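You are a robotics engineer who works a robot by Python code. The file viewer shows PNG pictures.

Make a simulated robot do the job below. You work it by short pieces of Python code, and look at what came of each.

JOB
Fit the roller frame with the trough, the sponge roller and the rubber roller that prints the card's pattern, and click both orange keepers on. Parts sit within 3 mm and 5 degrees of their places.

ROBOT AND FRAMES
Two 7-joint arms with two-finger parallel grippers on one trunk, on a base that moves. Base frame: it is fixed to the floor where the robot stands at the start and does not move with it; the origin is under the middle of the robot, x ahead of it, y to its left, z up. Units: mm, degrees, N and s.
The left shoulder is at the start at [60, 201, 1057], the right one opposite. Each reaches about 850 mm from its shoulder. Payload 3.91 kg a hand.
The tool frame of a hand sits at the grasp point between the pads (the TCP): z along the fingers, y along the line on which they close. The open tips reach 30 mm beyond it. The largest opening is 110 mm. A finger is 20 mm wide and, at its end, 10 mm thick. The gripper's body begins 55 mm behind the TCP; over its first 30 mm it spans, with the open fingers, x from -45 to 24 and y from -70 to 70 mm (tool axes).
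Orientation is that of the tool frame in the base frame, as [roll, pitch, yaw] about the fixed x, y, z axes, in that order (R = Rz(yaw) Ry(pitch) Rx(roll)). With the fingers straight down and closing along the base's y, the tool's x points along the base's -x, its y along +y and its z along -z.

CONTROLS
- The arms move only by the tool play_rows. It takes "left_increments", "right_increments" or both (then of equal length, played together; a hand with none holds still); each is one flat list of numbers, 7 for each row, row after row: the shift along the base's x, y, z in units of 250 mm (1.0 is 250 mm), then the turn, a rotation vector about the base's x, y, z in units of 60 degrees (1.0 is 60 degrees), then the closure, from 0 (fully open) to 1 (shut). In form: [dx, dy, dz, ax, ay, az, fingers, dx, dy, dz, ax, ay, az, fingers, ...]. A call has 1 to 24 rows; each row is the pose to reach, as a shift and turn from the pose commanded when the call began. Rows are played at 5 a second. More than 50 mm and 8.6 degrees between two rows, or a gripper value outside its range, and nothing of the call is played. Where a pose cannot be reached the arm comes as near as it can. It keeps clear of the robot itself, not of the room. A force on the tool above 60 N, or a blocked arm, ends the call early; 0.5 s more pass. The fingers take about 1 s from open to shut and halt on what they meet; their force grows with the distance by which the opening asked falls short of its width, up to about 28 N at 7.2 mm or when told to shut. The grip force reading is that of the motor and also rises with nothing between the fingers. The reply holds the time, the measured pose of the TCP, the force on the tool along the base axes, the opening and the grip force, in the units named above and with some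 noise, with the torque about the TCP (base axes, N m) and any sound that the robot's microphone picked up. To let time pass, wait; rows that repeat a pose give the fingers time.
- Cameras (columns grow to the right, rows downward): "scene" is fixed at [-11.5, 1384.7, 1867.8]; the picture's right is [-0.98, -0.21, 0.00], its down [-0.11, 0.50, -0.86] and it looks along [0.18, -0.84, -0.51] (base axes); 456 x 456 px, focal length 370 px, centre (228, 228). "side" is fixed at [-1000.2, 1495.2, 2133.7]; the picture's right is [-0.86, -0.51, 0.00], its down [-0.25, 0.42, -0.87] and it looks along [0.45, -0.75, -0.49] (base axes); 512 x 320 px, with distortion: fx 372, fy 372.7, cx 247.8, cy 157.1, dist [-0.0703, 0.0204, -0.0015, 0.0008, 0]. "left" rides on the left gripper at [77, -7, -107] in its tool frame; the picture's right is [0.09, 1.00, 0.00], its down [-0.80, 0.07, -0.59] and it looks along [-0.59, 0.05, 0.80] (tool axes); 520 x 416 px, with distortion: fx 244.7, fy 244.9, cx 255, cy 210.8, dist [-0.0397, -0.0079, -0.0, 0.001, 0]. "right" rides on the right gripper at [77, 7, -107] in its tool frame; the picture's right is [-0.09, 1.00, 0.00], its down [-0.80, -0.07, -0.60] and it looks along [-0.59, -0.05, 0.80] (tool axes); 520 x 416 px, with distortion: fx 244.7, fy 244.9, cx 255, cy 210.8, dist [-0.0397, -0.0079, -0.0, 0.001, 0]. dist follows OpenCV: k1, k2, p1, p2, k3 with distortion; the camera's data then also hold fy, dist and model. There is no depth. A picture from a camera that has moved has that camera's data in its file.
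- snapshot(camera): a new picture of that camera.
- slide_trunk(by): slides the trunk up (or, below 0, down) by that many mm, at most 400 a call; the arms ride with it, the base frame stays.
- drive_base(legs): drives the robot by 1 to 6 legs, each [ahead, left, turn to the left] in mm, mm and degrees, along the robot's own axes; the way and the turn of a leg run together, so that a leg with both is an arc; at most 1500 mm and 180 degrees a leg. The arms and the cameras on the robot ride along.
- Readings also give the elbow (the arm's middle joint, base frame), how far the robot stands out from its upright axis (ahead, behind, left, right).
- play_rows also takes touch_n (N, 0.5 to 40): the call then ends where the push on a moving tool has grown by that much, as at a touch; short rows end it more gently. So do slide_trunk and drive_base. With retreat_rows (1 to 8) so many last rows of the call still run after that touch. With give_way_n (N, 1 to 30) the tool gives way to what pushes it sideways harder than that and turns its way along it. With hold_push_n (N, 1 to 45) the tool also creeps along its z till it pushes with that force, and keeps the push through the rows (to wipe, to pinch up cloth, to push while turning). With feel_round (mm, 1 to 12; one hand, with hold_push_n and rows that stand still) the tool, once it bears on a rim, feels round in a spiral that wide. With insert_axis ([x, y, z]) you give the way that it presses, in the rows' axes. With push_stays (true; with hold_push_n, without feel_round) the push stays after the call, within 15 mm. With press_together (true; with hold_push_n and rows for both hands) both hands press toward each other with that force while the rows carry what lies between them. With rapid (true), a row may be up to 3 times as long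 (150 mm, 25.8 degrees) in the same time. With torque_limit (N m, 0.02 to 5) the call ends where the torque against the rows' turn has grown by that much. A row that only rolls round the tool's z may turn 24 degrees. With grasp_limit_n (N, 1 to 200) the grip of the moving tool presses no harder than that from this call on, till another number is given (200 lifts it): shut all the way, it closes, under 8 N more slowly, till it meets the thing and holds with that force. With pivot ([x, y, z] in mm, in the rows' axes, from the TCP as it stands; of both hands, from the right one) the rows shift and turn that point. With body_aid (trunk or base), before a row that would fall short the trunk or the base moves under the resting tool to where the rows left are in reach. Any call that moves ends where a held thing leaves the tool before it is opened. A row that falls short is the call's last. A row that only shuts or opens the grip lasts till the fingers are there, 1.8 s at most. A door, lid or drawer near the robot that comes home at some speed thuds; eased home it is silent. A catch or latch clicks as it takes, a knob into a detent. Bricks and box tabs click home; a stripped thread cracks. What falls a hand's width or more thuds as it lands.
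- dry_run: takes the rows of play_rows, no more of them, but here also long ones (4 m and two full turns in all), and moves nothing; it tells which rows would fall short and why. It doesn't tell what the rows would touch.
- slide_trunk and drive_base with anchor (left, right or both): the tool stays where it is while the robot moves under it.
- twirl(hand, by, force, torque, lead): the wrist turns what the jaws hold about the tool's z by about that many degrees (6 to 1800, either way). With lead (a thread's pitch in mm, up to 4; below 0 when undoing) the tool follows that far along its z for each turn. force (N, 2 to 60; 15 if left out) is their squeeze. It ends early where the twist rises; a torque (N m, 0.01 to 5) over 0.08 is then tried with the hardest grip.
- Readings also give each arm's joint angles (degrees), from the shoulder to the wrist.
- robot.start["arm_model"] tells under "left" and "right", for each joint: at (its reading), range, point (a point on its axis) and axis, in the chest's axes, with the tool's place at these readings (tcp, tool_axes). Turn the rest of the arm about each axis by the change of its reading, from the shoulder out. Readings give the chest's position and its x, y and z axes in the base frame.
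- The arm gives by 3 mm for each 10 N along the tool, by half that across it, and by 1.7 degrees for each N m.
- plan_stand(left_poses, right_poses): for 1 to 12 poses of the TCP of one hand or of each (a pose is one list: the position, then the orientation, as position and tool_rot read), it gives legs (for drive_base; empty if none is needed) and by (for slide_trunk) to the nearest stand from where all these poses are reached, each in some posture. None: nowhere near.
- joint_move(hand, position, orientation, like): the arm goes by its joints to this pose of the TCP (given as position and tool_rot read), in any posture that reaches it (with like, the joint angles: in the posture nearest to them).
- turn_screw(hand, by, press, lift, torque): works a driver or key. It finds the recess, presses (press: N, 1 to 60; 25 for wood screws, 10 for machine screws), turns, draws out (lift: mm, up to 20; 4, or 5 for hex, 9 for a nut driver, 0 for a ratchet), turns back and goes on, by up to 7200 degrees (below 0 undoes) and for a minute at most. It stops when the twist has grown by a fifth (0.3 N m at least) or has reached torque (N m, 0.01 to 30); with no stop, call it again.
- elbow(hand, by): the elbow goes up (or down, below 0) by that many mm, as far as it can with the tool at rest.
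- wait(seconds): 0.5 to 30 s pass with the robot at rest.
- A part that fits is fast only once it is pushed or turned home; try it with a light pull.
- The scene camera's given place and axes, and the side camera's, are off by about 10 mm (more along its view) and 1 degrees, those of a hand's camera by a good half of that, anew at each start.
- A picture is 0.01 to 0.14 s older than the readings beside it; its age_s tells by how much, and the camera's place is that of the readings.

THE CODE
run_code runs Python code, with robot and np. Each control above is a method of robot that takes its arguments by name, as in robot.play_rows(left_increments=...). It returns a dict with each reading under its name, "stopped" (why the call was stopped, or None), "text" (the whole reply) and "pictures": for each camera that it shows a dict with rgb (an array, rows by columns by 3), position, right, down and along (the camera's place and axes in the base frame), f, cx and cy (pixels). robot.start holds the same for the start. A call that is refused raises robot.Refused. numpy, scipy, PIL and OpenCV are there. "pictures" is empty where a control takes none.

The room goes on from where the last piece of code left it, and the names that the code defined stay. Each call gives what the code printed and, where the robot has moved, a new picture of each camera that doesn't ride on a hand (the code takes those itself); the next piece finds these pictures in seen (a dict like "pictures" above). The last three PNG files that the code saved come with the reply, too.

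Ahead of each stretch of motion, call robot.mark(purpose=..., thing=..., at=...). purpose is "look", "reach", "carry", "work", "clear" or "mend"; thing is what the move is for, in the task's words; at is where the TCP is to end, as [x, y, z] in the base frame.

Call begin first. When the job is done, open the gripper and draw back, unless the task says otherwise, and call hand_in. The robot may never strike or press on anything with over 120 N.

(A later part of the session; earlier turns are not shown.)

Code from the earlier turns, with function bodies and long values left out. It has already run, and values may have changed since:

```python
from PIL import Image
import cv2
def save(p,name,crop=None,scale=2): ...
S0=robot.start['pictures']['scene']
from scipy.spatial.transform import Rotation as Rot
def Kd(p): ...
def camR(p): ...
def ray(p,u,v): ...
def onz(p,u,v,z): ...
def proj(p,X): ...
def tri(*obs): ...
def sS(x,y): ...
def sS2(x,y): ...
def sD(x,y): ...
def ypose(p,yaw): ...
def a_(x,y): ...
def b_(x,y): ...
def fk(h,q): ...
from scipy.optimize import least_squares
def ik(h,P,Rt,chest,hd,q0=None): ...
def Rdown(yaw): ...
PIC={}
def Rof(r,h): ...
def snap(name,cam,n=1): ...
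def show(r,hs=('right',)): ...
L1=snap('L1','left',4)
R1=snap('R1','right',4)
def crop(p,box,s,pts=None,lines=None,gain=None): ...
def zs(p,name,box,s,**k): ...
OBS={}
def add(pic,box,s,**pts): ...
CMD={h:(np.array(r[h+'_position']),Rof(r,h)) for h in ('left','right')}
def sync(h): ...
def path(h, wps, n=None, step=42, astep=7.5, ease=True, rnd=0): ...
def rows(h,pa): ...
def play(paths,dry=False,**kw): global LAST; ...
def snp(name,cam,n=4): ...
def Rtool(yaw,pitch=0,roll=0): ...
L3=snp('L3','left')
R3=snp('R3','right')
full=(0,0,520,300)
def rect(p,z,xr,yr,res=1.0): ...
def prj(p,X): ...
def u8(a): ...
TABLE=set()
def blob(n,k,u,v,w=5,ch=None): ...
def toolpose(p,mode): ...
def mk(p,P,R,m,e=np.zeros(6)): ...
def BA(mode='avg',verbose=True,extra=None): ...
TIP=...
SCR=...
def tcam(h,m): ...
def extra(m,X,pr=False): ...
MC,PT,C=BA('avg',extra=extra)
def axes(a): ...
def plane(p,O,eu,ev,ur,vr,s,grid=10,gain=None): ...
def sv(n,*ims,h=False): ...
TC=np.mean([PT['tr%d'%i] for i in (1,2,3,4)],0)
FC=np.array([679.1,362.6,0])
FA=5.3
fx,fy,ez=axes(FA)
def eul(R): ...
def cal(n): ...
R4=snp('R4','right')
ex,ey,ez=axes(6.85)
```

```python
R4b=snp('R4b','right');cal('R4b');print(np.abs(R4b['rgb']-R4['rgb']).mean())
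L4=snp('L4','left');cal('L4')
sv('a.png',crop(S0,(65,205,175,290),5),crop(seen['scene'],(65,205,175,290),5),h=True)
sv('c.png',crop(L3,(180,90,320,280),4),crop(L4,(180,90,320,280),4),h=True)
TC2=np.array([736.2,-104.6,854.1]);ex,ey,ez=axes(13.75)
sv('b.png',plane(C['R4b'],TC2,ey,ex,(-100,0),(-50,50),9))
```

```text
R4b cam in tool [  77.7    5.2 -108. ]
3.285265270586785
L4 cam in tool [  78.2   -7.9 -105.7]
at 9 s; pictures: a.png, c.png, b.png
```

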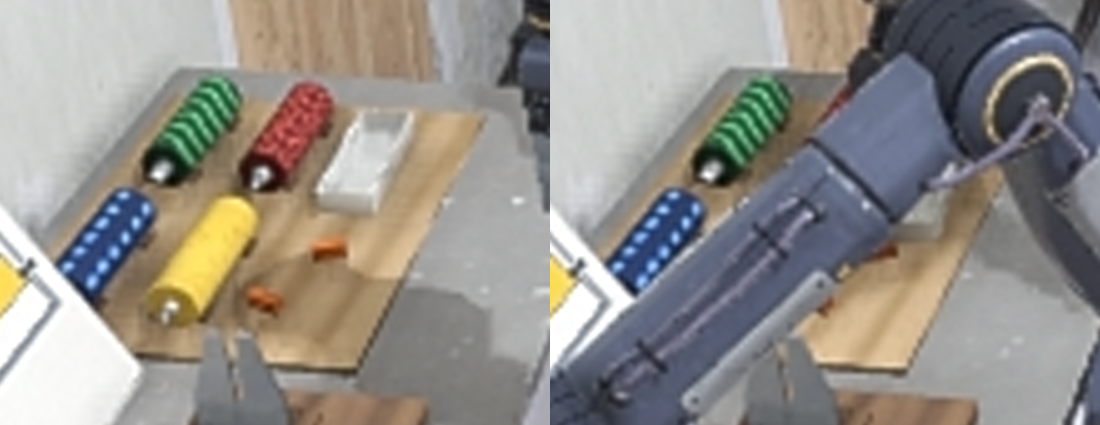

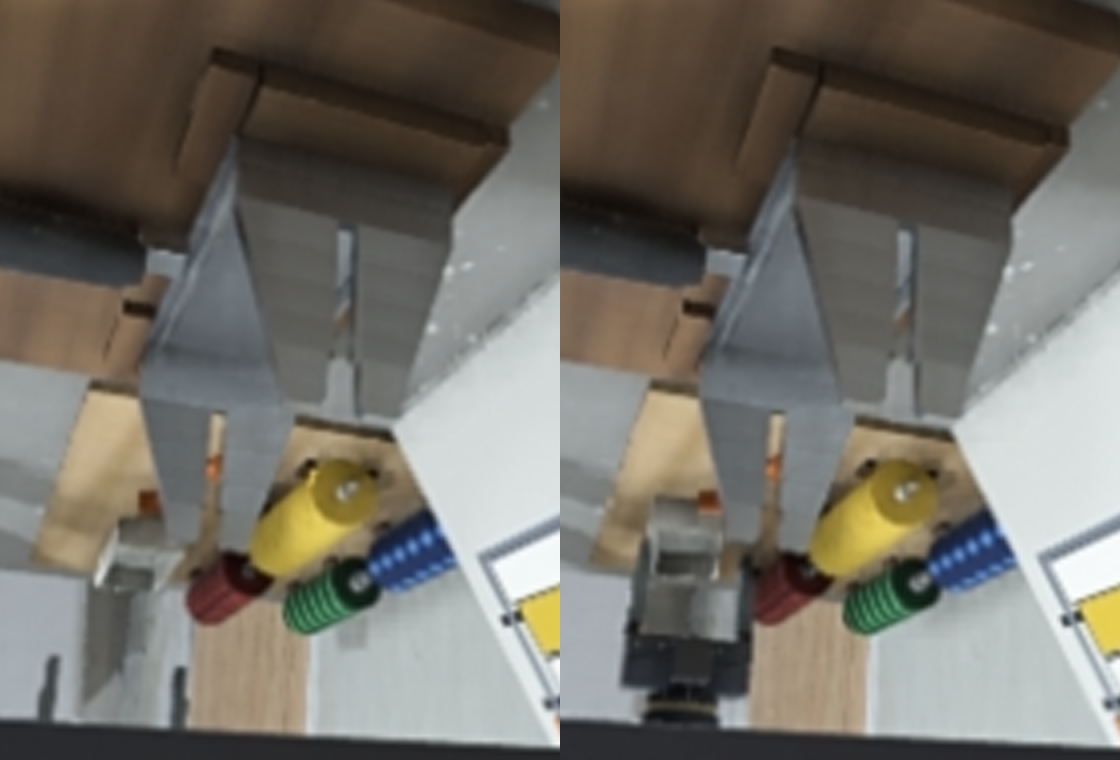

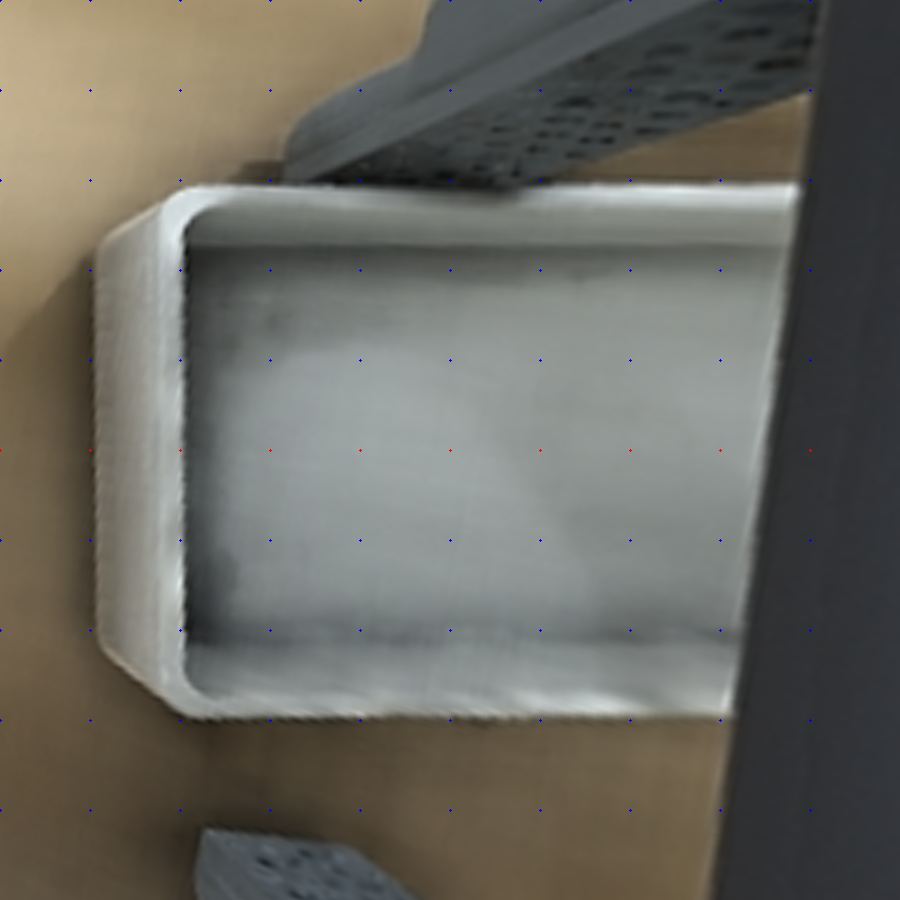

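```python
CMD['right']=(CMD['right'][0]+[-2.0,-0.2,-0.5],Rtool(-83.1,-0.1,-0.3))
robot.mark(purpose='reach',thing='trough',at=[736.2,-104.6,866])
r=play({'right':path('right',[((736.2,-104.6,866),Rtool(-76.1),0.27)],n=4)})
R5=snp('R5','right');cal('R5');print(toolpose(R5,'pic')[0],eul(toolpose(R5,'pic')[1]))
zs(R5,'a.png',full,2.5)
ex,ey,ez=axes(13.9)
sv('b.png',plane(C['R5'],TC2,ey,ex,(-100,50),(-50,50),7))
```

```text
t 9.9 stopped None
right [737.4, -104.5, 865.9] [180.0, 0.0, -76.3] F [-0.7, -0.5, 0.5] T [-0.01, -0.02, -0.01] w 82.1 0.2
  | right joints allow a turn about the tool's z of: [330.0, -110.0]
R5 cam in tool [  76.6    6.6 -107.4]
[ 737.6 -104.2  866.2] [179.9  -0.1 -76.3]
at 10 s; pictures: scene, side, a.png, b.png
```

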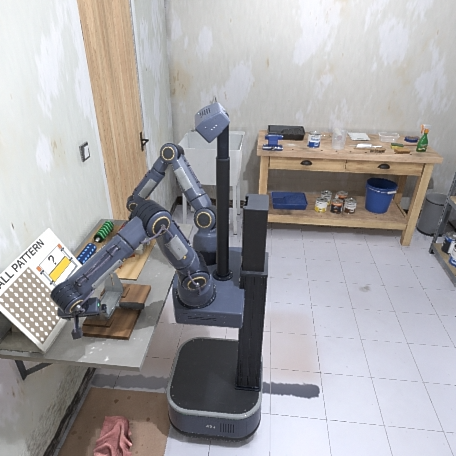

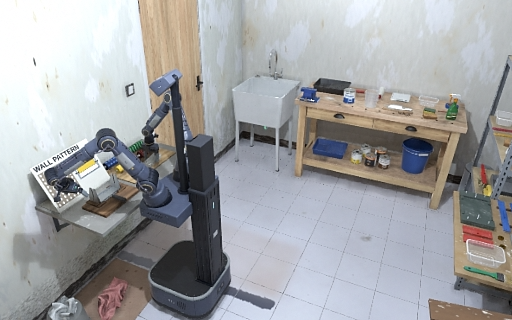

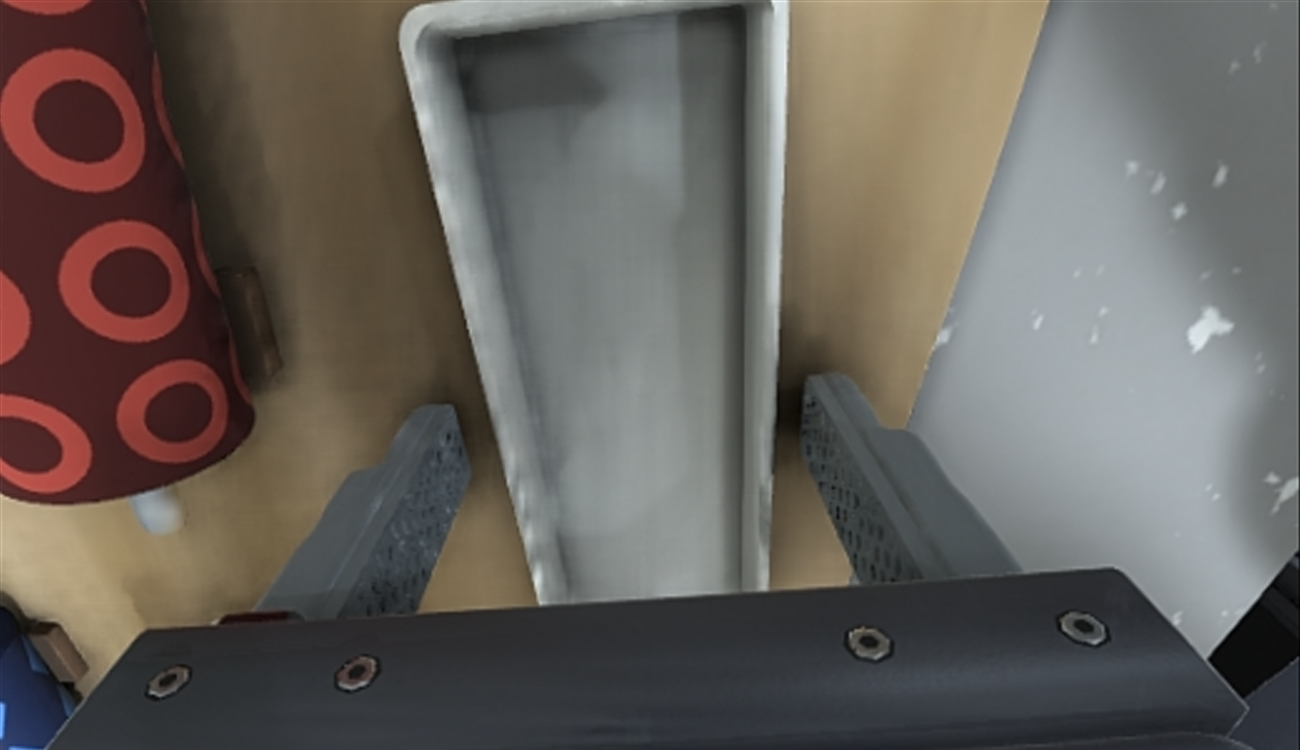

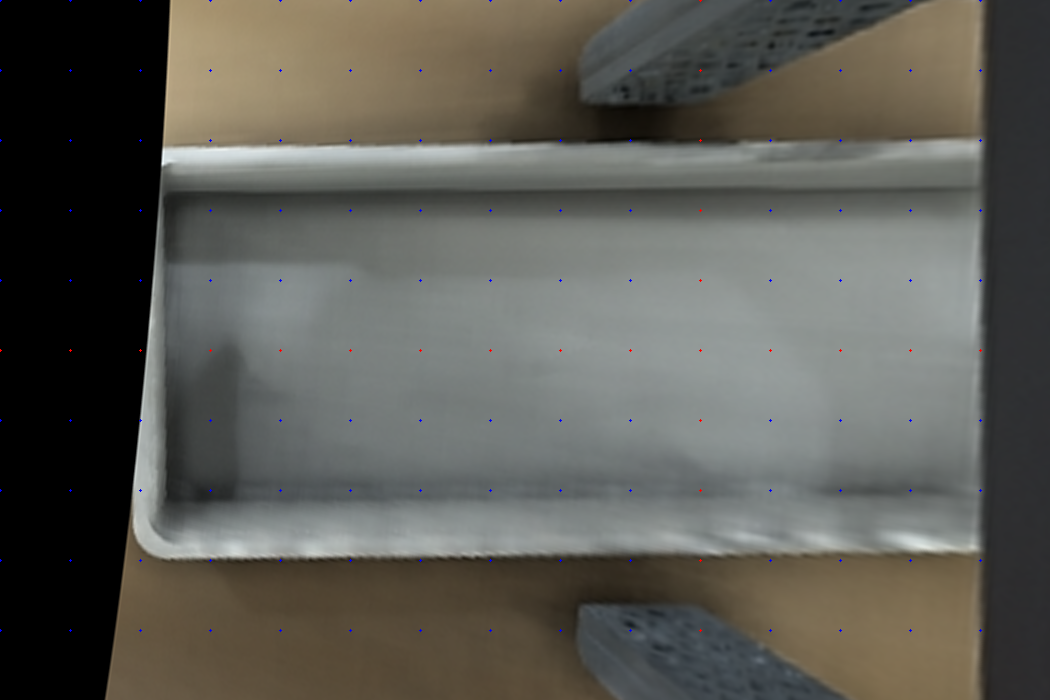

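```python
r=play({'right':[(CMD['right'][0],CMD['right'][1],1.0)]},grasp_limit_n=22)
R6=snp('R6','right');cal('R6')
if 50<r['right_gripper_width']<64:
    robot.mark(purpose='carry',thing='trough',at=[679,363,887])
    r=play({'right':path('right',[((736,-104,920),None,1),((735,10,975),Rtool(-82),1)],rnd=0.7)})
    R7=snp('R7','right');cal('R7');zs(R7,'b.png',full,2.5)
zs(R6,'a.png',full,2.5)
```

```text
t 11.0 stopped None
right [737.1, -104.6, 865.9] [-179.8, -0.1, -76.2] F [0.2, -0.5, -0.6] T [-0.03, 0.01, -0.03] w 57.8 20.3
  | right joints allow a turn about the tool's z of: [330.0, -110.0]
R6 cam in tool [  76.9    7.1 -107.9]
t 13.2 stopped None
right [736.3, 9.4, 974.3] [-179.8, -0.1, -81.9] F [0.2, -0.2, -1.2] T [0.01, 0.0, 0.02] w 57.8 20.7
  | right joints allow a turn about the tool's z of: [310.0, -120.0]
R7 cam in tool [  77.8    8.  -106.6]
at 13 s; pictures: scene, side, b.png, a.png
```

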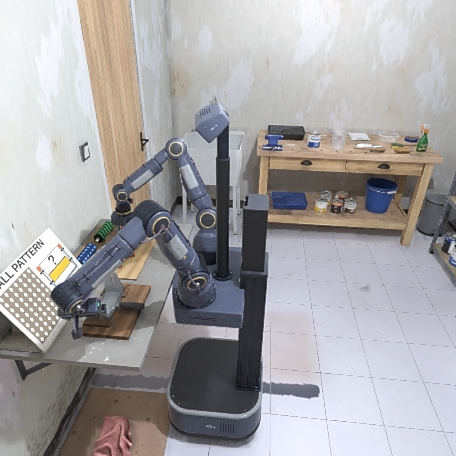

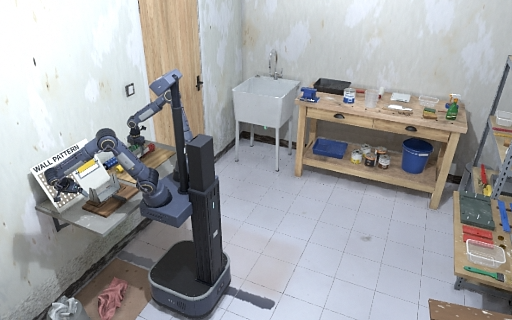

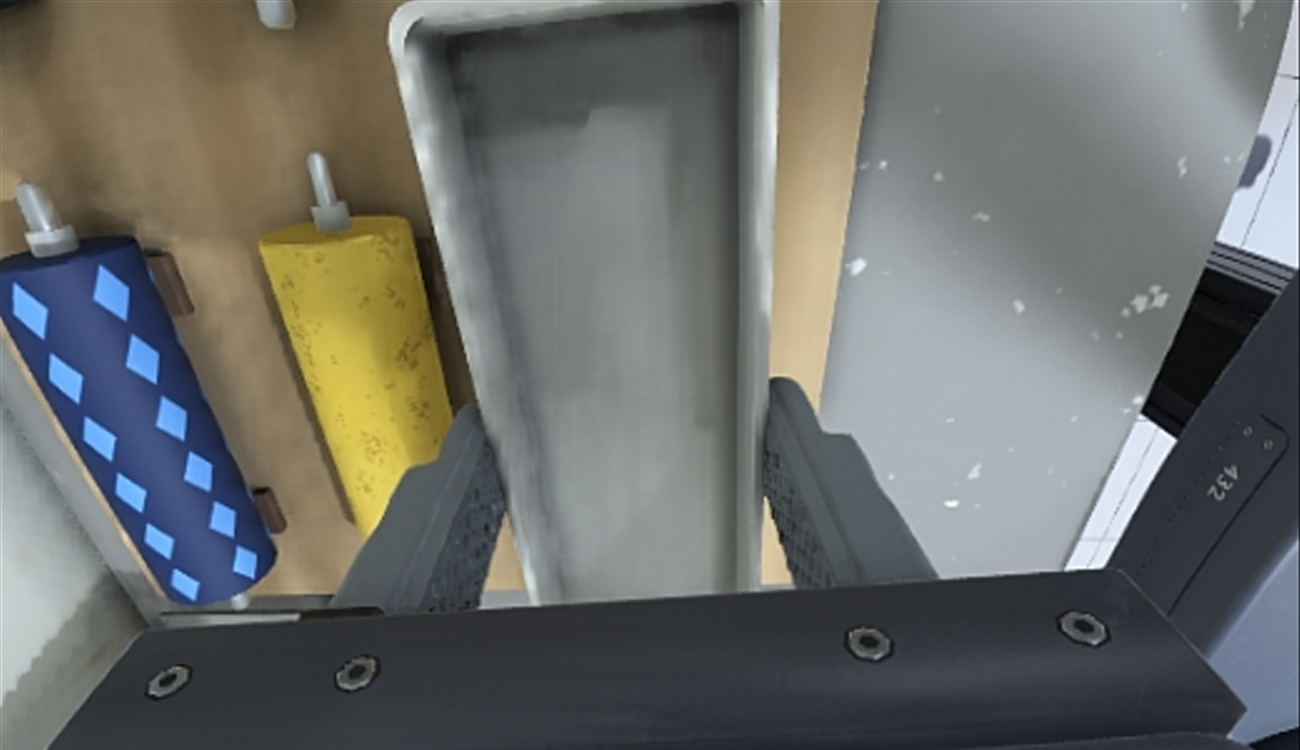

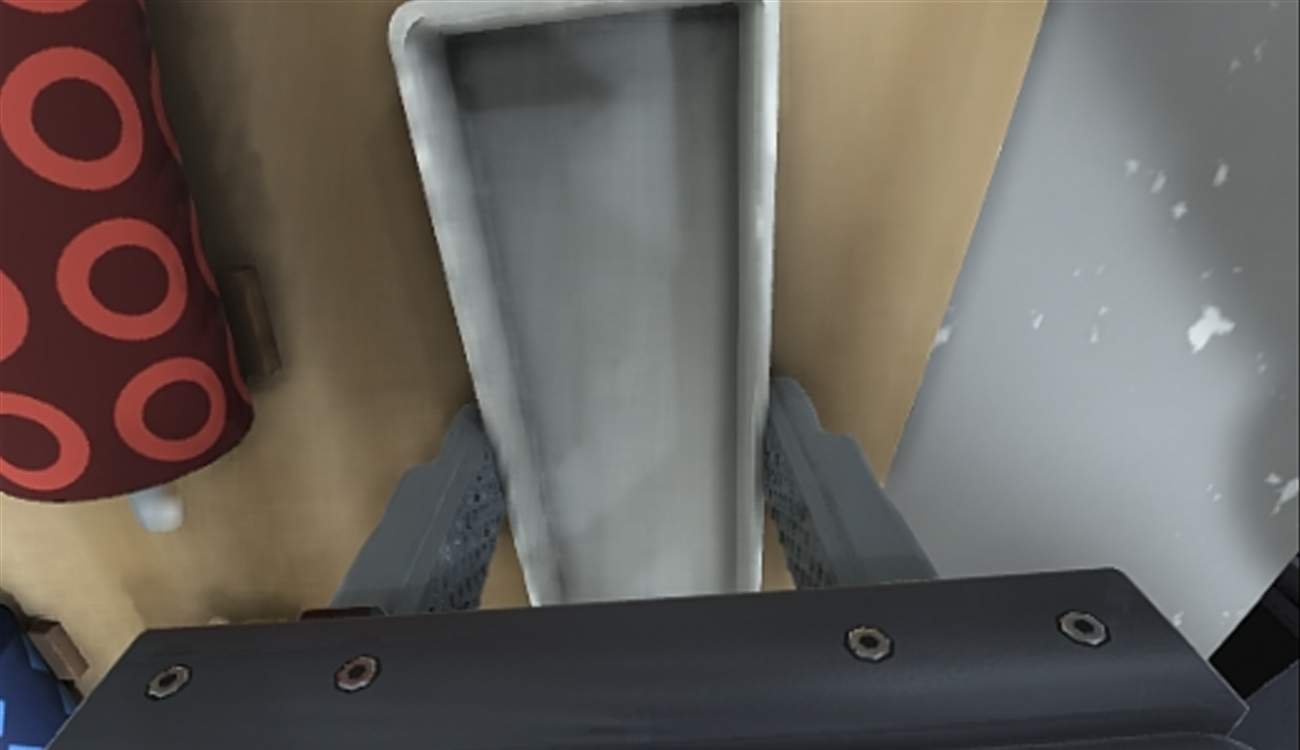

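```python
add('R4',(0,0),2.5,rg2=(159,223),rg3=(221,368),rg4=(273,484),rh3=(71,411))
add('R5',(0,0),2.5,rg4=(75,122),rg5=(126,283),rgA=(175,412))
blob('R4','s2',1201/2.5,447/2.5,11);blob('R5','s2',1209/2.5,328/2.5,12)
for n,d in {'R3':dict(v1=(960,336),v2=(980,317)),'R4':dict(v1=(1158,367),v2=(1194,335)),'R5':dict(v1=(1178,211),v2=(1220,174))}.items():
    for k,(x,y) in d.items(): blob(n,k,x/2.5,y/2.5,4);TABLE.add(k)
for k,(x,y,w) in dict(spA=(856,266,4),spC=(975,471,5),spB=(951,503,4),s6=(1018,306,4),spE=(894,448,3)).items(): blob('R7',k,x/2.5,y/2.5,w)
add('R7',(0,0),2.5,d1=(111.5,293),d2=(143,359),d3=(171,418),d4=(198,471),d5=(223,519),d6=(246,563),yR=(316,156),bR=(29,187),e1=(30,311),e2=(66,379),e3=(99,439))
add('R1',(85,120),5,d4=(948,564),d5=(1007,560),d6=(1065,556))
add('L1',(0,40),5,e1=(266,947),e2=(331,953),e3=(396,958))
MC,PT,C_=BA('avg',extra=extra);C.update(C_);extra(MC,PT,True)
for k in PT:
    if k not in TABLE and k[0] not in 'cr': print(k,PT[k])
def tview(p): return mk(p,np.zeros(3),np.eye(3),MC[p['cam']])
X_,Y_,Z_=np.eye(3)
sv('a.png',plane(tview(R7),[0,0,11.5],X_,Y_,(-45,90),(-40,40),8))
ex,ey,ez=axes(14.0)
sv('b.png',plane(C['R4'],TC2,ey,ex,(-100,0),(-40,40),7),plane(C['R5'],TC2,ey,ex,(-100,0),(-40,40),7))
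```

```text
avg cost 486.8 table z 818.4 {'left': array([-1.48, -3.17,  8.73, -0.2 , -0.12,  0.36]), 'right': array([-9.49, -0.83,  3.67, -0.46,  0.06, -0.37])} sd [0.21 0.19 0.87 0.05 0.09 0.06 0.22 0.14 0.88 0.05 0.09 0.06 0.86]
L1 [-0.1  -1.04  0.28 -0.02  0.08 -0.07] rms 0.18 []
R1 [-0.65  0.82 -0.27  0.05  0.01 -0.05] rms 0.36 [('spE', np.float64(0.9))]
L0 [ 0.4   0.17  0.34 -0.03 -0.02 -0.1 ] rms 0.24 []
R0 [ 0.34  0.14 -0.01  0.02 -0.01 -0.02] rms 0.27 []
L2 [-0.95  0.01  0.42  0.05 -0.06  0.03] rms 0.24 []
R2 [ 0.46 -0.12 -0.16 -0.1   0.02 -0.09] rms 0.45 []
L3 [-0.17  0.15  0.24 -0.08 -0.   -0.02] rms 0.19 []
R3 [ 0.23 -0.02 -0.62 -0.03  0.11  0.13] rms 0.28 []
R4 [-0.4  -0.32 -0.62 -0.01 -0.03 -0.07] rms 0.21 []
R5 [-0.29 -0.13  0.15  0.   -0.04  0.07] rms 0.26 []
R7 [ 1.12  0.33  0.27  0.09 -0.01  0.02] rms 9.7 [('spE', np.float64(10.6)), ('s6', np.float64(37.3))]
[ 23.4 -64.   44.9  24.6] {'left': array([[  9.6, -55. ,  28.9],
       [ -9.1, -55. ,  28.9],
       [  8.8,  55. ,  29.2],
       [ -9.3,  55. ,  28.4]]), 'right': array([[  9.5, -55. ,  29. ],
       [ -9.3, -55. ,  28.5],
       [  9.3,  55. ,  28.8],
       [ -9.4,  55. ,  29.1]])} 9.29728810556757 28.849517434466637 [-0.1 -0.4  0.3  0.1 -0.2 -0.4 -0.1  0.6 -0.4  0.   0.1  0.1  0.6  0.
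 -0.5 -0.2  0.1  1.3  0.   0.9  1.1 -1.1 -0.5 -1.3  0.1  1.2  0.3 -0.8
 -0.1 -0.1  0.4  0.2 -1.2]
pRn [673.7 275.2 946.3]
pRf [700.1 277.3 946.4]
pLn [658.1 447.8 946.5]
pLf [684.  450.1 946.7]
neckR [640.7 350.7 852.2]
neckL [639.  368.2 852.8]
blkR1 [633.2 243.6 847.5]
blkR2 [627.1 302.4 848.4]
blkL1 [617.4 413.  849.1]
blkL2 [611.6 471.  848.4]
mat [642.2 159.6 826.2]
yL [824.7 158.2 853.3]
k1 [757.7  90.7 841.3]
k2 [735.7  -3.3 842.2]
d1 [920.    7.6 864.9]
d2 [918.   32.  864.5]
d3 [915.9  56.1 864.6]
yR [840.4 -35.4 856.4]
brdR [553.7 201.3 838.7]
tr1 [ 743.7 -239.5  853.1]
tr2 [723.9 -80.2 855.3]
tr3 [778.  -74.3 854.1]
tr4 [ 797.2 -232.9  852.4]
bR [940.7 -26.3 860. ]
d4 [914.3  80.8 863.9]
d5 [912.2 105.5 863.6]
d6 [908.8 129.4 864.8]
e1 [940.4   9.6 879.3]
e2 [938.5  34.2 879.3]
e3 [936.6  58.4 879.2]
at 13 s; pictures: a.png, b.png
```

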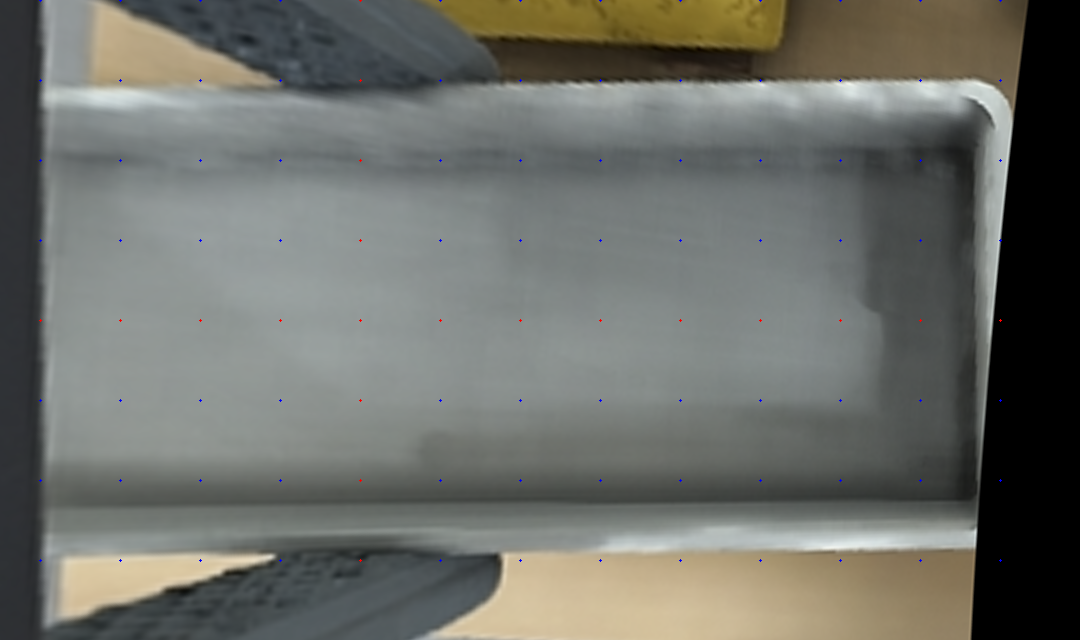

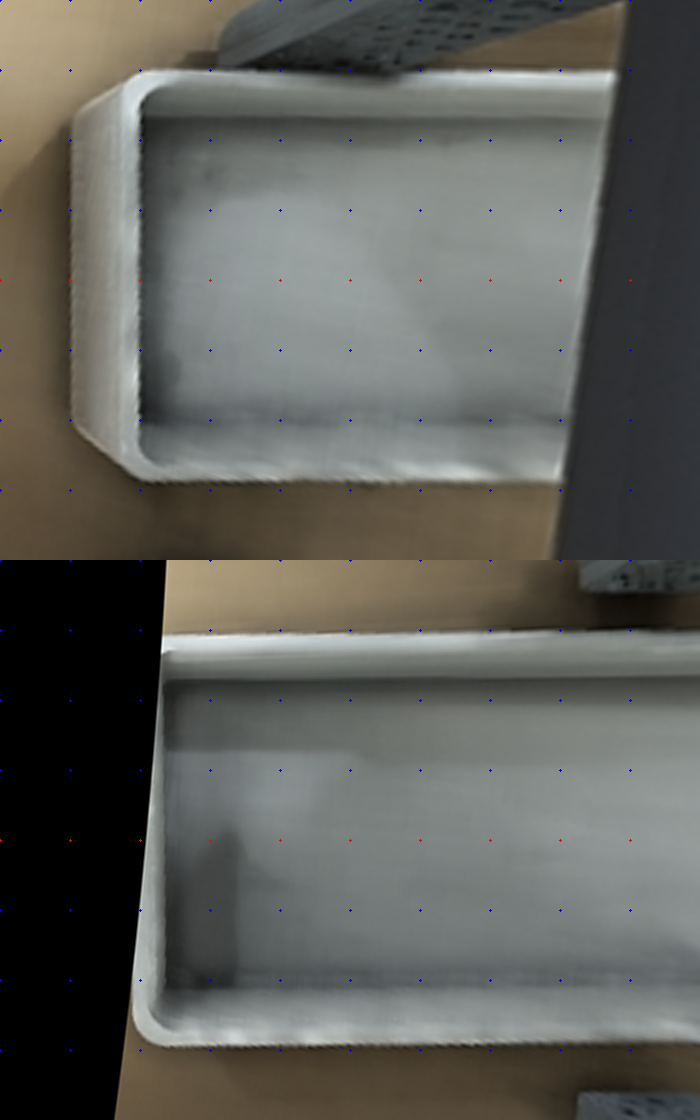

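```python
OBS['s6'].pop('R7');OBS['spE'].pop('R7')
robot.mark(purpose='carry',thing='trough',at=[679,362,886])
r=play({'right':path('right',[((700,170,1018),Rtool(-84.9),1),((682,330,1016),None,1),((678.5,362.1,997),None,1)],rnd=0.7)})
R8=snp('R8','right');cal('R8');L8=snp('L8','left');print(toolpose(R8,'pic')[0],eul(toolpose(R8,'pic')[1]))
def lcal(n): 
    q=dict(C['L3']);q['rgb']=PIC[n]['rgb'];C[n]=q;return q
lcal('L8')
zs(R8,'a.png',full,2.5)
def box(P,R,x,y,z):
    c=lambda i,j,k:P+R@np.array([x[i],y[j],z[k]])
    return [[c(0,0,k),c(1,0,k),c(1,1,k),c(0,1,k),c(0,0,k)] for k in (0,1)]+[[c(i,j,0),c(i,j,1)] for i in (0,1) for j in (0,1)]
ln=[prj(C['L8'],l) for l in box(C['R8']['Pc'],C['R8']['Rc'],(-82.5,81.5),(-29,29),(11.5,40))]
sv('b.png',crop(L8,(200,140,320,280),5),crop(L8,(200,140,320,280),5,lines=ln),h=True)
```

```text
t 15.7 stopped None
right [679.9, 358.9, 998.2] [-179.9, -0.1, -84.7] F [-0.4, -0.4, -0.5] T [0.01, 0.01, 0.01] w 57.8 21.2
  | right joints allow a turn about the tool's z of: [240.0, -160.0]
R8 cam in tool [  76.9    7.4 -107.5]
L8 cam in tool [  78.3   -7.9 -105.6]
[679.4 359.3 999. ] [-180.     0.1  -84.8]
at 16 s; pictures: scene, side, a.png, b.png
```

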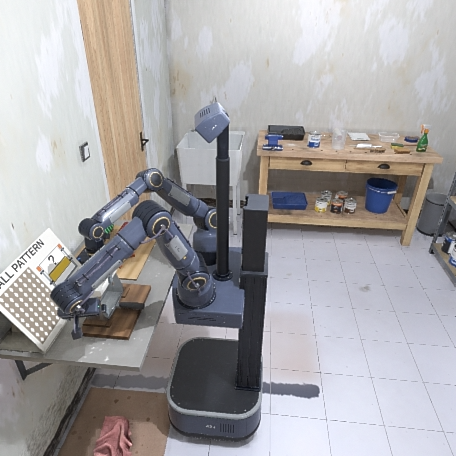

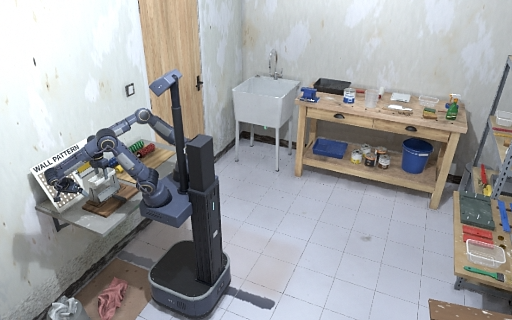

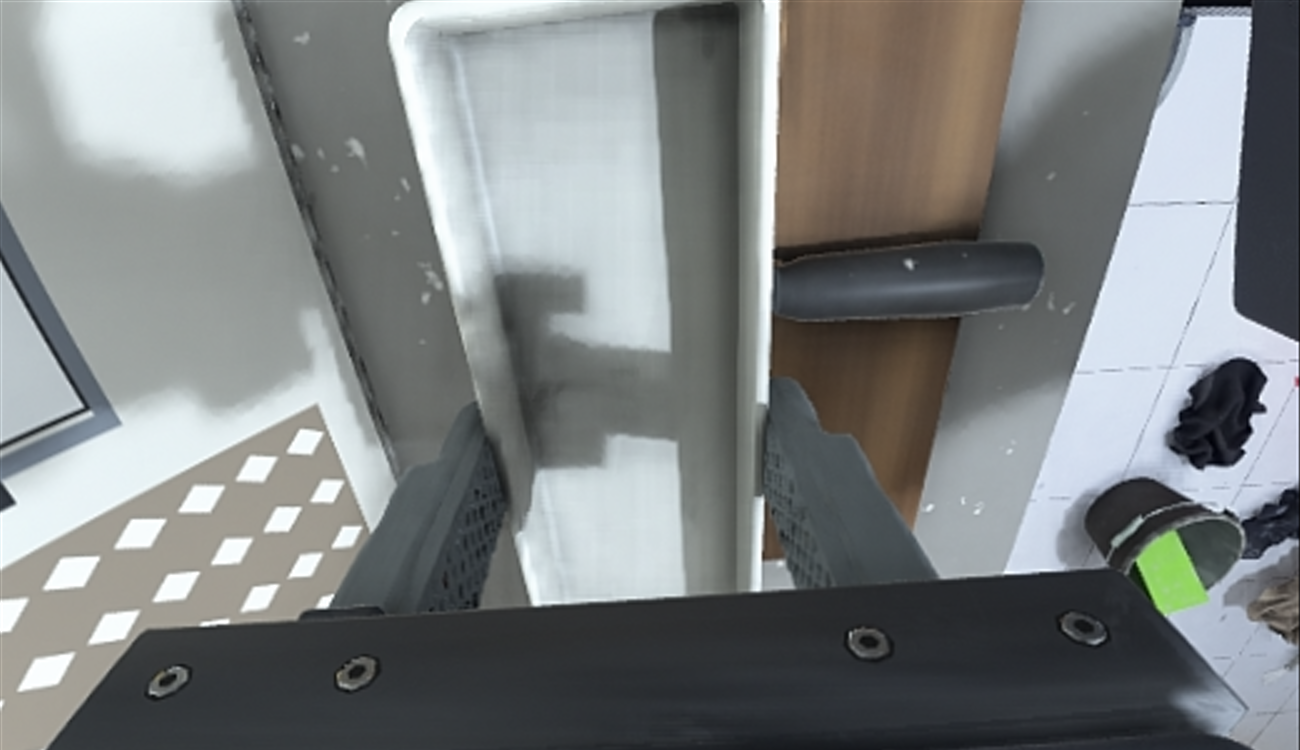

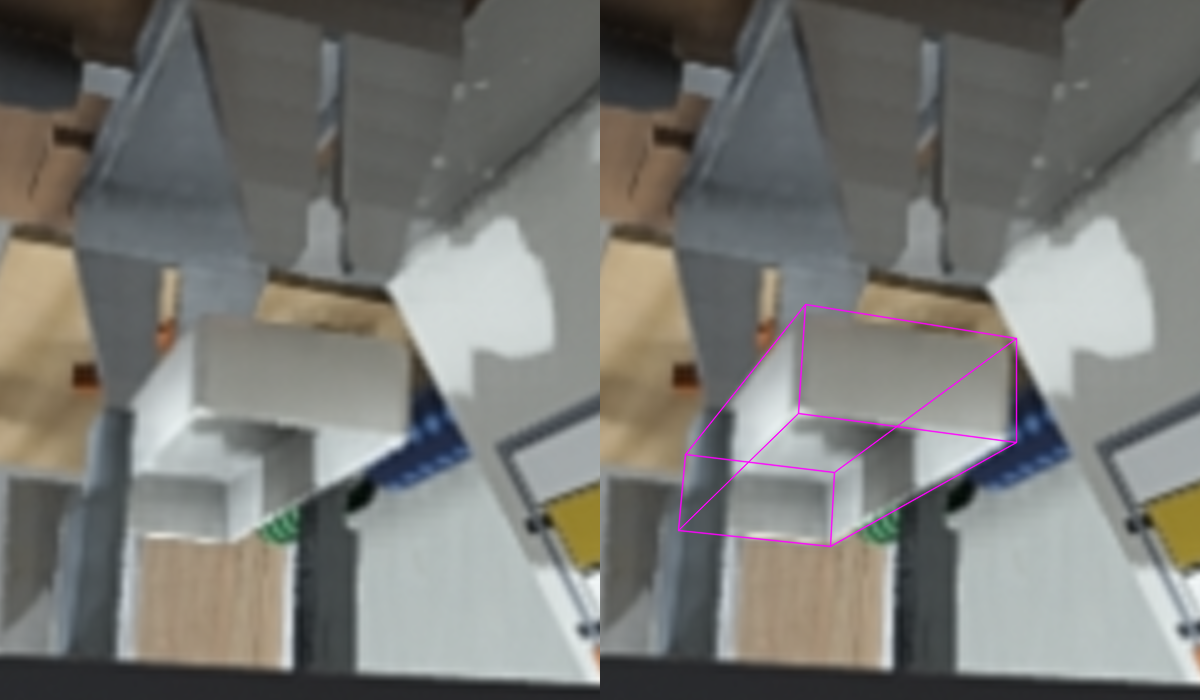

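```python
add('R8',(0,0),2.5,c00=(305,441.5),c01=(257,468.5),c02=(202,499),c03=(140.5,533.5),c10=(327.5,490.5),c20=(347,536.5))
blob('R8','u1',355/2.5,148/2.5,5);blob('R8','t6',928/2.5,508/2.5,3)
MC,PT,C_=BA('avg',extra=extra);C.update(C_)
def frame():
    a=(PT['pRn']+PT['pRf'])/2;b=(PT['pLn']+PT['pLf'])/2;d=b-a
    return (a+b)/2,np.degrees(np.arctan2(-d[0],d[1])),np.linalg.norm(d)
print(frame(),C['R8']['Pc'],eul(C['R8']['Rc']))
FC,FA,_=frame();fx,fy,ez=axes(FA)
sv('a.png',plane(C['L3'],FC+90*fy,fx,-ez,(-45,45),(-10,110),7,gain=(40,200)),plane(C['R1'],FC-90*fy,fx,-ez,(-45,45),(-10,110),7,gain=(40,200)),h=True)
```

```text
avg cost 93.8 table z 818.4 {'left': array([-1.6 , -3.21,  8.61, -0.2 , -0.08,  0.36]), 'right': array([-9.68, -0.8 ,  3.52, -0.45,  0.14, -0.36])} sd [0.2  0.19 0.86 0.05 0.08 0.06 0.21 0.13 0.86 0.05 0.08 0.05 0.86]
L1 [-0.02 -1.02  0.33 -0.02  0.08 -0.08] rms 0.18 []
R1 [-0.35  0.73 -0.21  0.06 -0.01 -0.03] rms 0.28 []
L0 [ 0.38  0.21  0.45 -0.04 -0.04 -0.1 ] rms 0.22 []
R0 [ 0.51  0.11  0.12  0.02 -0.05 -0.03] rms 0.26 []
L2 [-0.93  0.06  0.52  0.04 -0.06  0.03] rms 0.25 []
R2 [ 0.62 -0.14 -0.27 -0.06  0.01 -0.06] rms 0.41 []
L3 [-0.24  0.24  0.36 -0.08  0.   -0.01] rms 0.22 []
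R3 [ 0.25  0.02 -0.58 -0.02  0.12  0.14] rms 0.28 []
R4 [-0.38 -0.41 -0.64 -0.01 -0.03 -0.06] rms 0.2 []
R5 [-0.28 -0.21  0.07  0.   -0.04  0.07] rms 0.27 []
R7 [ 0.52  0.53  0.6  -0.   -0.02 -0.03] rms 0.11 []
R8 [-0.08 -0.13 -0.75 -0.03  0.01 -0.04] rms 0.2 []
(array([679. , 362.6, 946.5]), np.float64(5.251484398654395), np.float64(173.44645442318287)) [679.5 359.  997.8] [-180.    -0.   -84.8]
at 16 s; pictures: a.png
```

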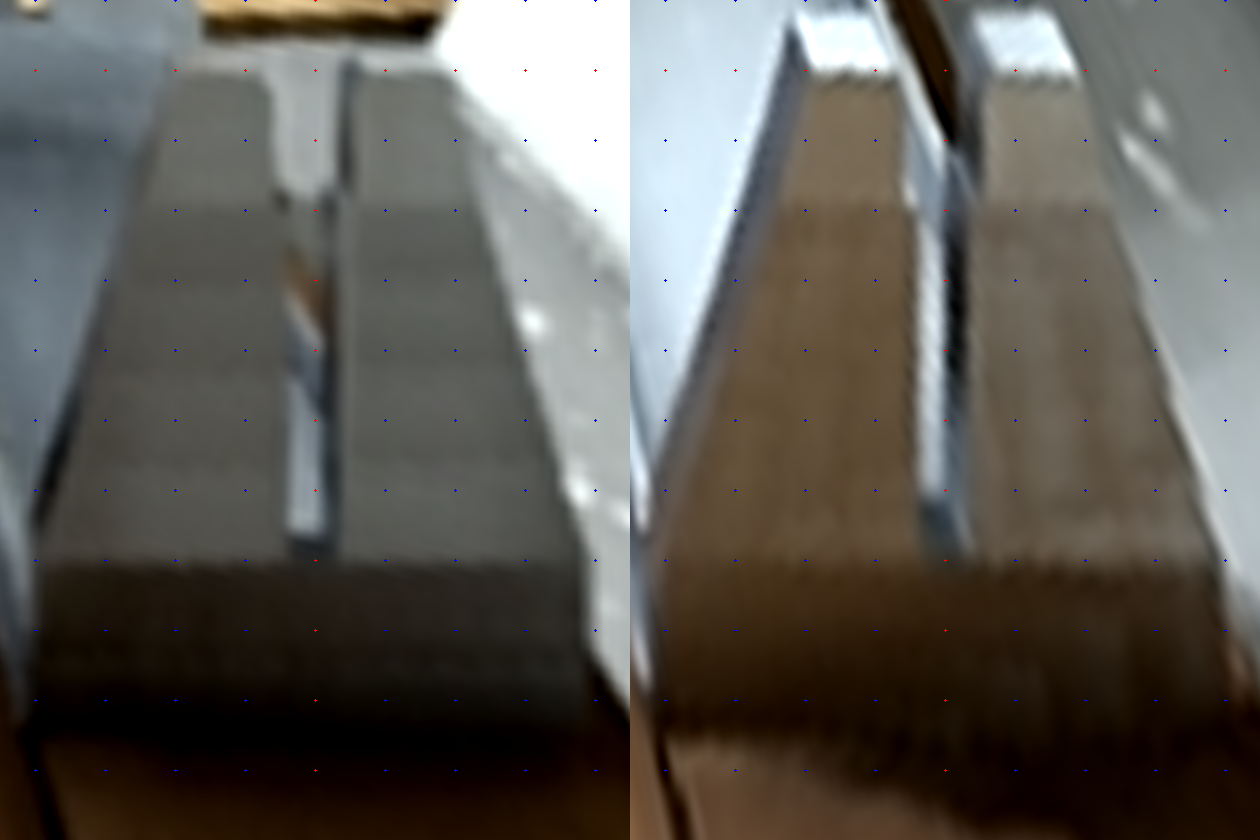

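```python
from scipy import ndimage as ndi
def loc(n,keys=None,pr=True):
    p=cal(n);g=p['rgb'].mean(2);X=[];U=[]
    for k in keys or [k for k in PT if k[0]=='c' or k in ('u1','t6')]:
        u,v=prj(p,PT[k])[0];w=18 if k[0]=='c' else 7
        if not(w<u<520-w-1 and w<v<265): continue
        ci,ri=int(round(u)),int(round(v));a=g[ri-w:ri+w+1,ci-w:ci+w+1];c=a[w-2:w+3,w-2:w+3];hi=np.median(c) if k[0]=='c' else c.max();lo=np.median(a)
        if hi-lo<25: continue
        lab,_=ndi.label(a>(hi+lo)/2);j=np.unravel_index(c.argmax(),c.shape);m=lab==lab[w-2+j[0],w-2+j[1]]
        if m[0].any() or m[-1].any() or m[:,0].any() or m[:,-1].any(): continue
        md=ndi.binary_dilation(m,iterations=2)
        if a[md].min()<lo-35: continue
        wt=np.clip((a-lo)/(hi-lo)*2-.5,0,1)*md;cy,cx=ndi.center_of_mass(wt);q=(ci-w+cx,ri-w+cy)
        if np.hypot(q[0]-u,q[1]-v)<3.5: X.append(PT[k]);U.append(q)
    P,R=p['Pc'],p['Rc']
    if len(X)<2: print('no fix',P,eul(R));return P,R
    f=lambda e:np.r_[((prj(mk(PIC[n],P,R,MC[p['cam']],e),X)-U)/.3).ravel(),e/[.8,.8,.8,.1,.1,.1]]
    s=least_squares(f,np.zeros(6),loss='soft_l1',f_scale=2);C[n]=mk(PIC[n],P,R,MC[p['cam']],s.x)
    if pr: print(n,len(X),'pts rms',round(np.sqrt((s.fun[:-6]**2).mean())*.3,2),'read',P,'fix',C[n]['Pc'],eul(C[n]['Rc']),'in frame',np.array([fx,fy,ez])@(C[n]['Pc']-FC))
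    return C[n]['Pc'],C[n]['Rc']
CMD['right']=loc('R8')
r=play({'right':path('right',[((679.0,362.1,989),Rtool(-84.9),1)],n=2)})
R9=snp('R9','right');loc('R9')
```

```text
R8 7 pts rms 0.18 read [679.6 359.1 998.6] fix [679.5 359.1 997.7] [-180.    -0.   -84.8] in frame [ 0.1 -3.5 51.2]
t 16.6 stopped None
right [678.8, 364.3, 989.3] [179.9, 0.0, -85.2] F [0.1, 0.7, -0.4] T [0.01, 0.01, 0.04] w 57.8 20.3
  | right joints allow a turn about the tool's z of: [240.0, -160.0]
R9 cam in tool [  76.7    7.2 -107.1]
R9 8 pts rms 0.11 read [678.8 364.4 989.3] fix [678.8 363.6 989.5] [180.   -0.1 -85.2] in frame [-0.1  1.1 43. ]
at 17 s; pictures: scene, side
```

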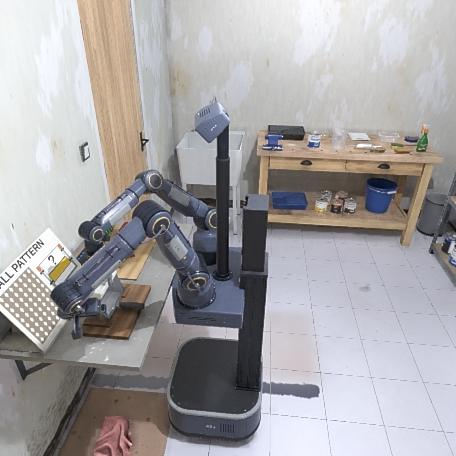

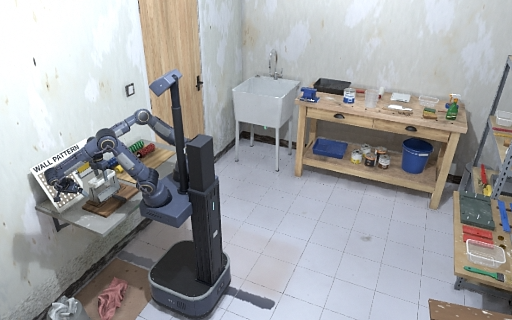

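```python
CMD['right']=(C['R9']['Pc'],C['R9']['Rc'])
Rt=Rtool(-85.0)
r=play({'right':[(np.array([679.0,362.1,z]),Rt,1.) for z in (988,985,980,960,940,920,900,893,889,886,884,882)]},touch_n=4)
R10=snp('R10','right');loc('R10');L10=snp('L10','left');lcal('L10')
zs(R10,'a.png',full,2.5);zs(L10,'b.png',(190,90,330,240),6)
```

```text
t 22.2 stopped stopped in row 12 (right hand): the force on the tool changed by as much as was asked; the commanded pose now lies on the row's line, as far along as the tool got
right [678.6, 362.2, 883.5] [179.9, 0.0, -85.2] F [0.3, 1.0, 0.5] T [0.03, -0.06, 0.01] w 57.8 21.2
  | right joints allow a turn about the tool's z of: [240.0, -160.0]
  | stopped in row 12 (right hand): the force on the tool changed by as much as was asked; the commanded pose now lies on the row's line, as far along as the tool got
R10 cam in tool [  76.1    6.3 -108.2]
no fix [679.  362.7 884.1] [179.9  -0.  -85.2]
L10 cam in tool [  77.3   -7.  -106.1]
at 22 s; pictures: scene, side, a.png, b.png
```

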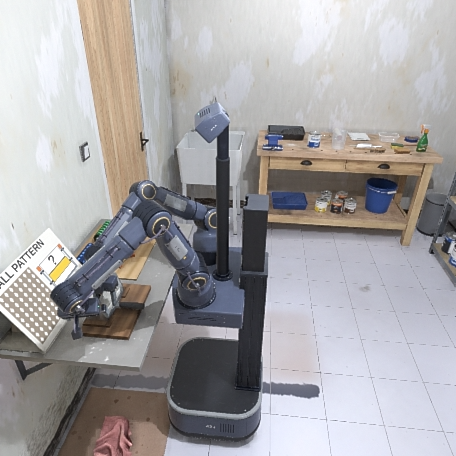

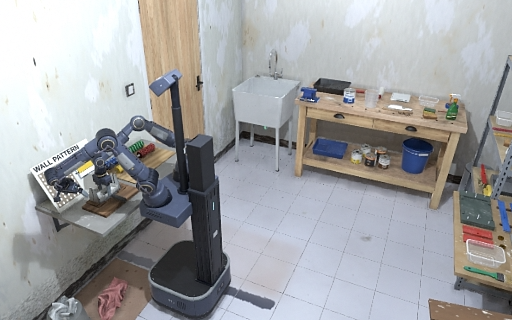

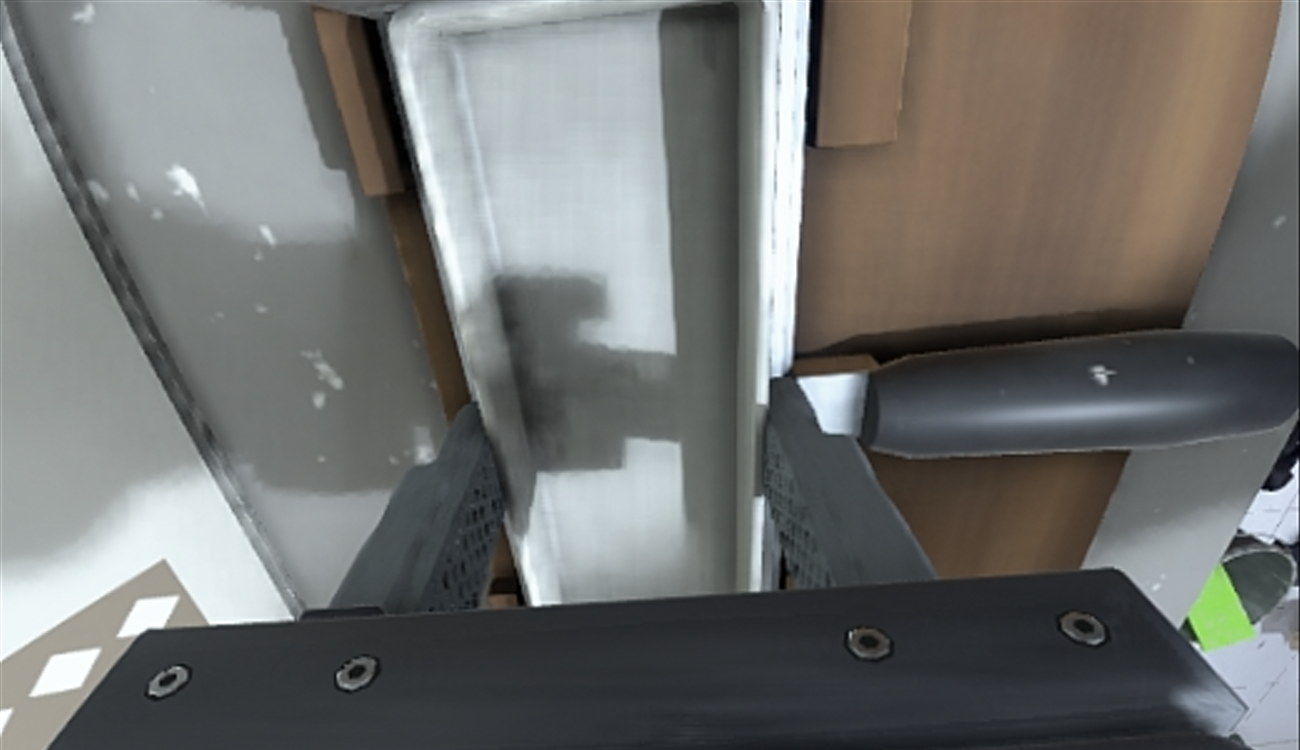

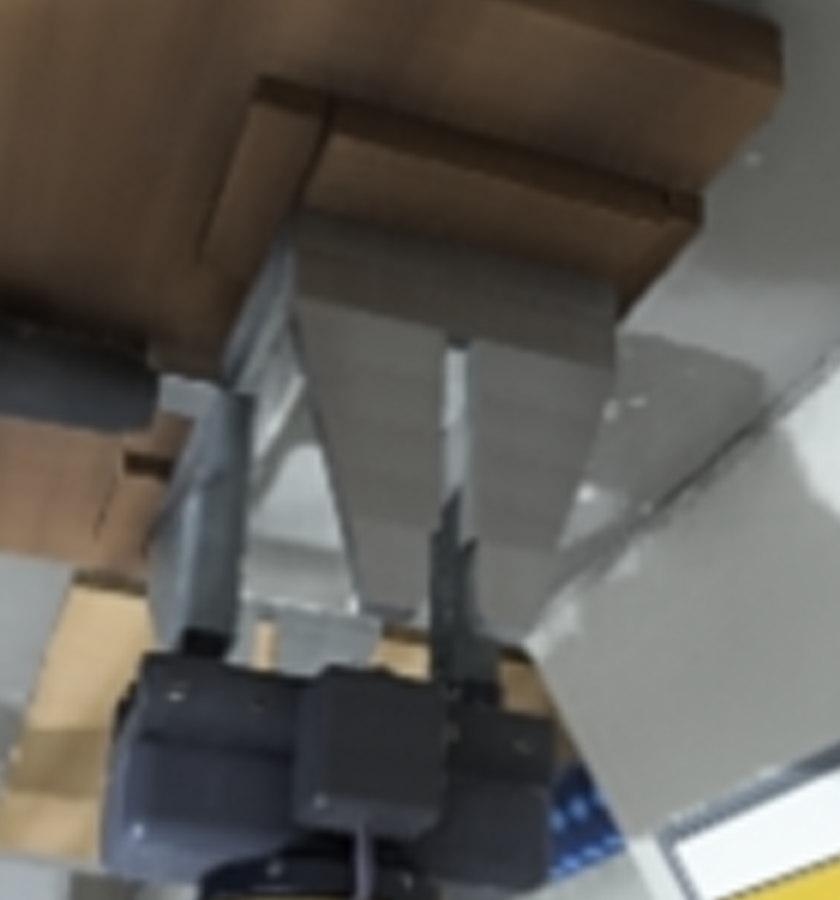

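```python
robot.mark(purpose='clear',thing='trough',at=[682,355,1000])
P0=CMD['right'][0]
r=play({'right':[(P0,CMD['right'][1],0.32)]+path('right',[(P0+[0,0,0.1],None,0.32),((679,362,960),None,0.32),((684,352,1000),None,0.32)],rnd=0.5)})
R11=snp('R11','right');loc('R11');zs(R11,'a.png',full,2.5)
YC=np.array([832.5,61.4,854.]);ex,ey,ez=axes(4.7)
sv('b.png',*[plane(C[n],YC,ey,ex,(-110,110),(-35,35),5) for n in ('R1','R7','L1')])
sv('c.png',plane(C['R11'],[FC[0],FC[1],873],fy,fx,(-100,100),(-50,50),6))
```

```text
t 24.1 stopped None
right [684.0, 353.1, 1002.5] [-179.6, 0.4, -84.7] F [0.2, 0.4, 0.1] T [-0.02, 0.02, -0.01] w 74.7 0.1
  | right joints allow a turn about the tool's z of: [240.0, -160.0]
R11 cam in tool [  77.4    6.2 -106.3]
R11 4 pts rms 0.07 read [ 684.3  352.9 1002.1] fix [ 684.5  352.1 1001.8] [-179.7    0.3  -84.8] in frame [  4.5 -11.   55.3]
at 24 s; pictures: scene, side, a.png, b.png, c.png
```

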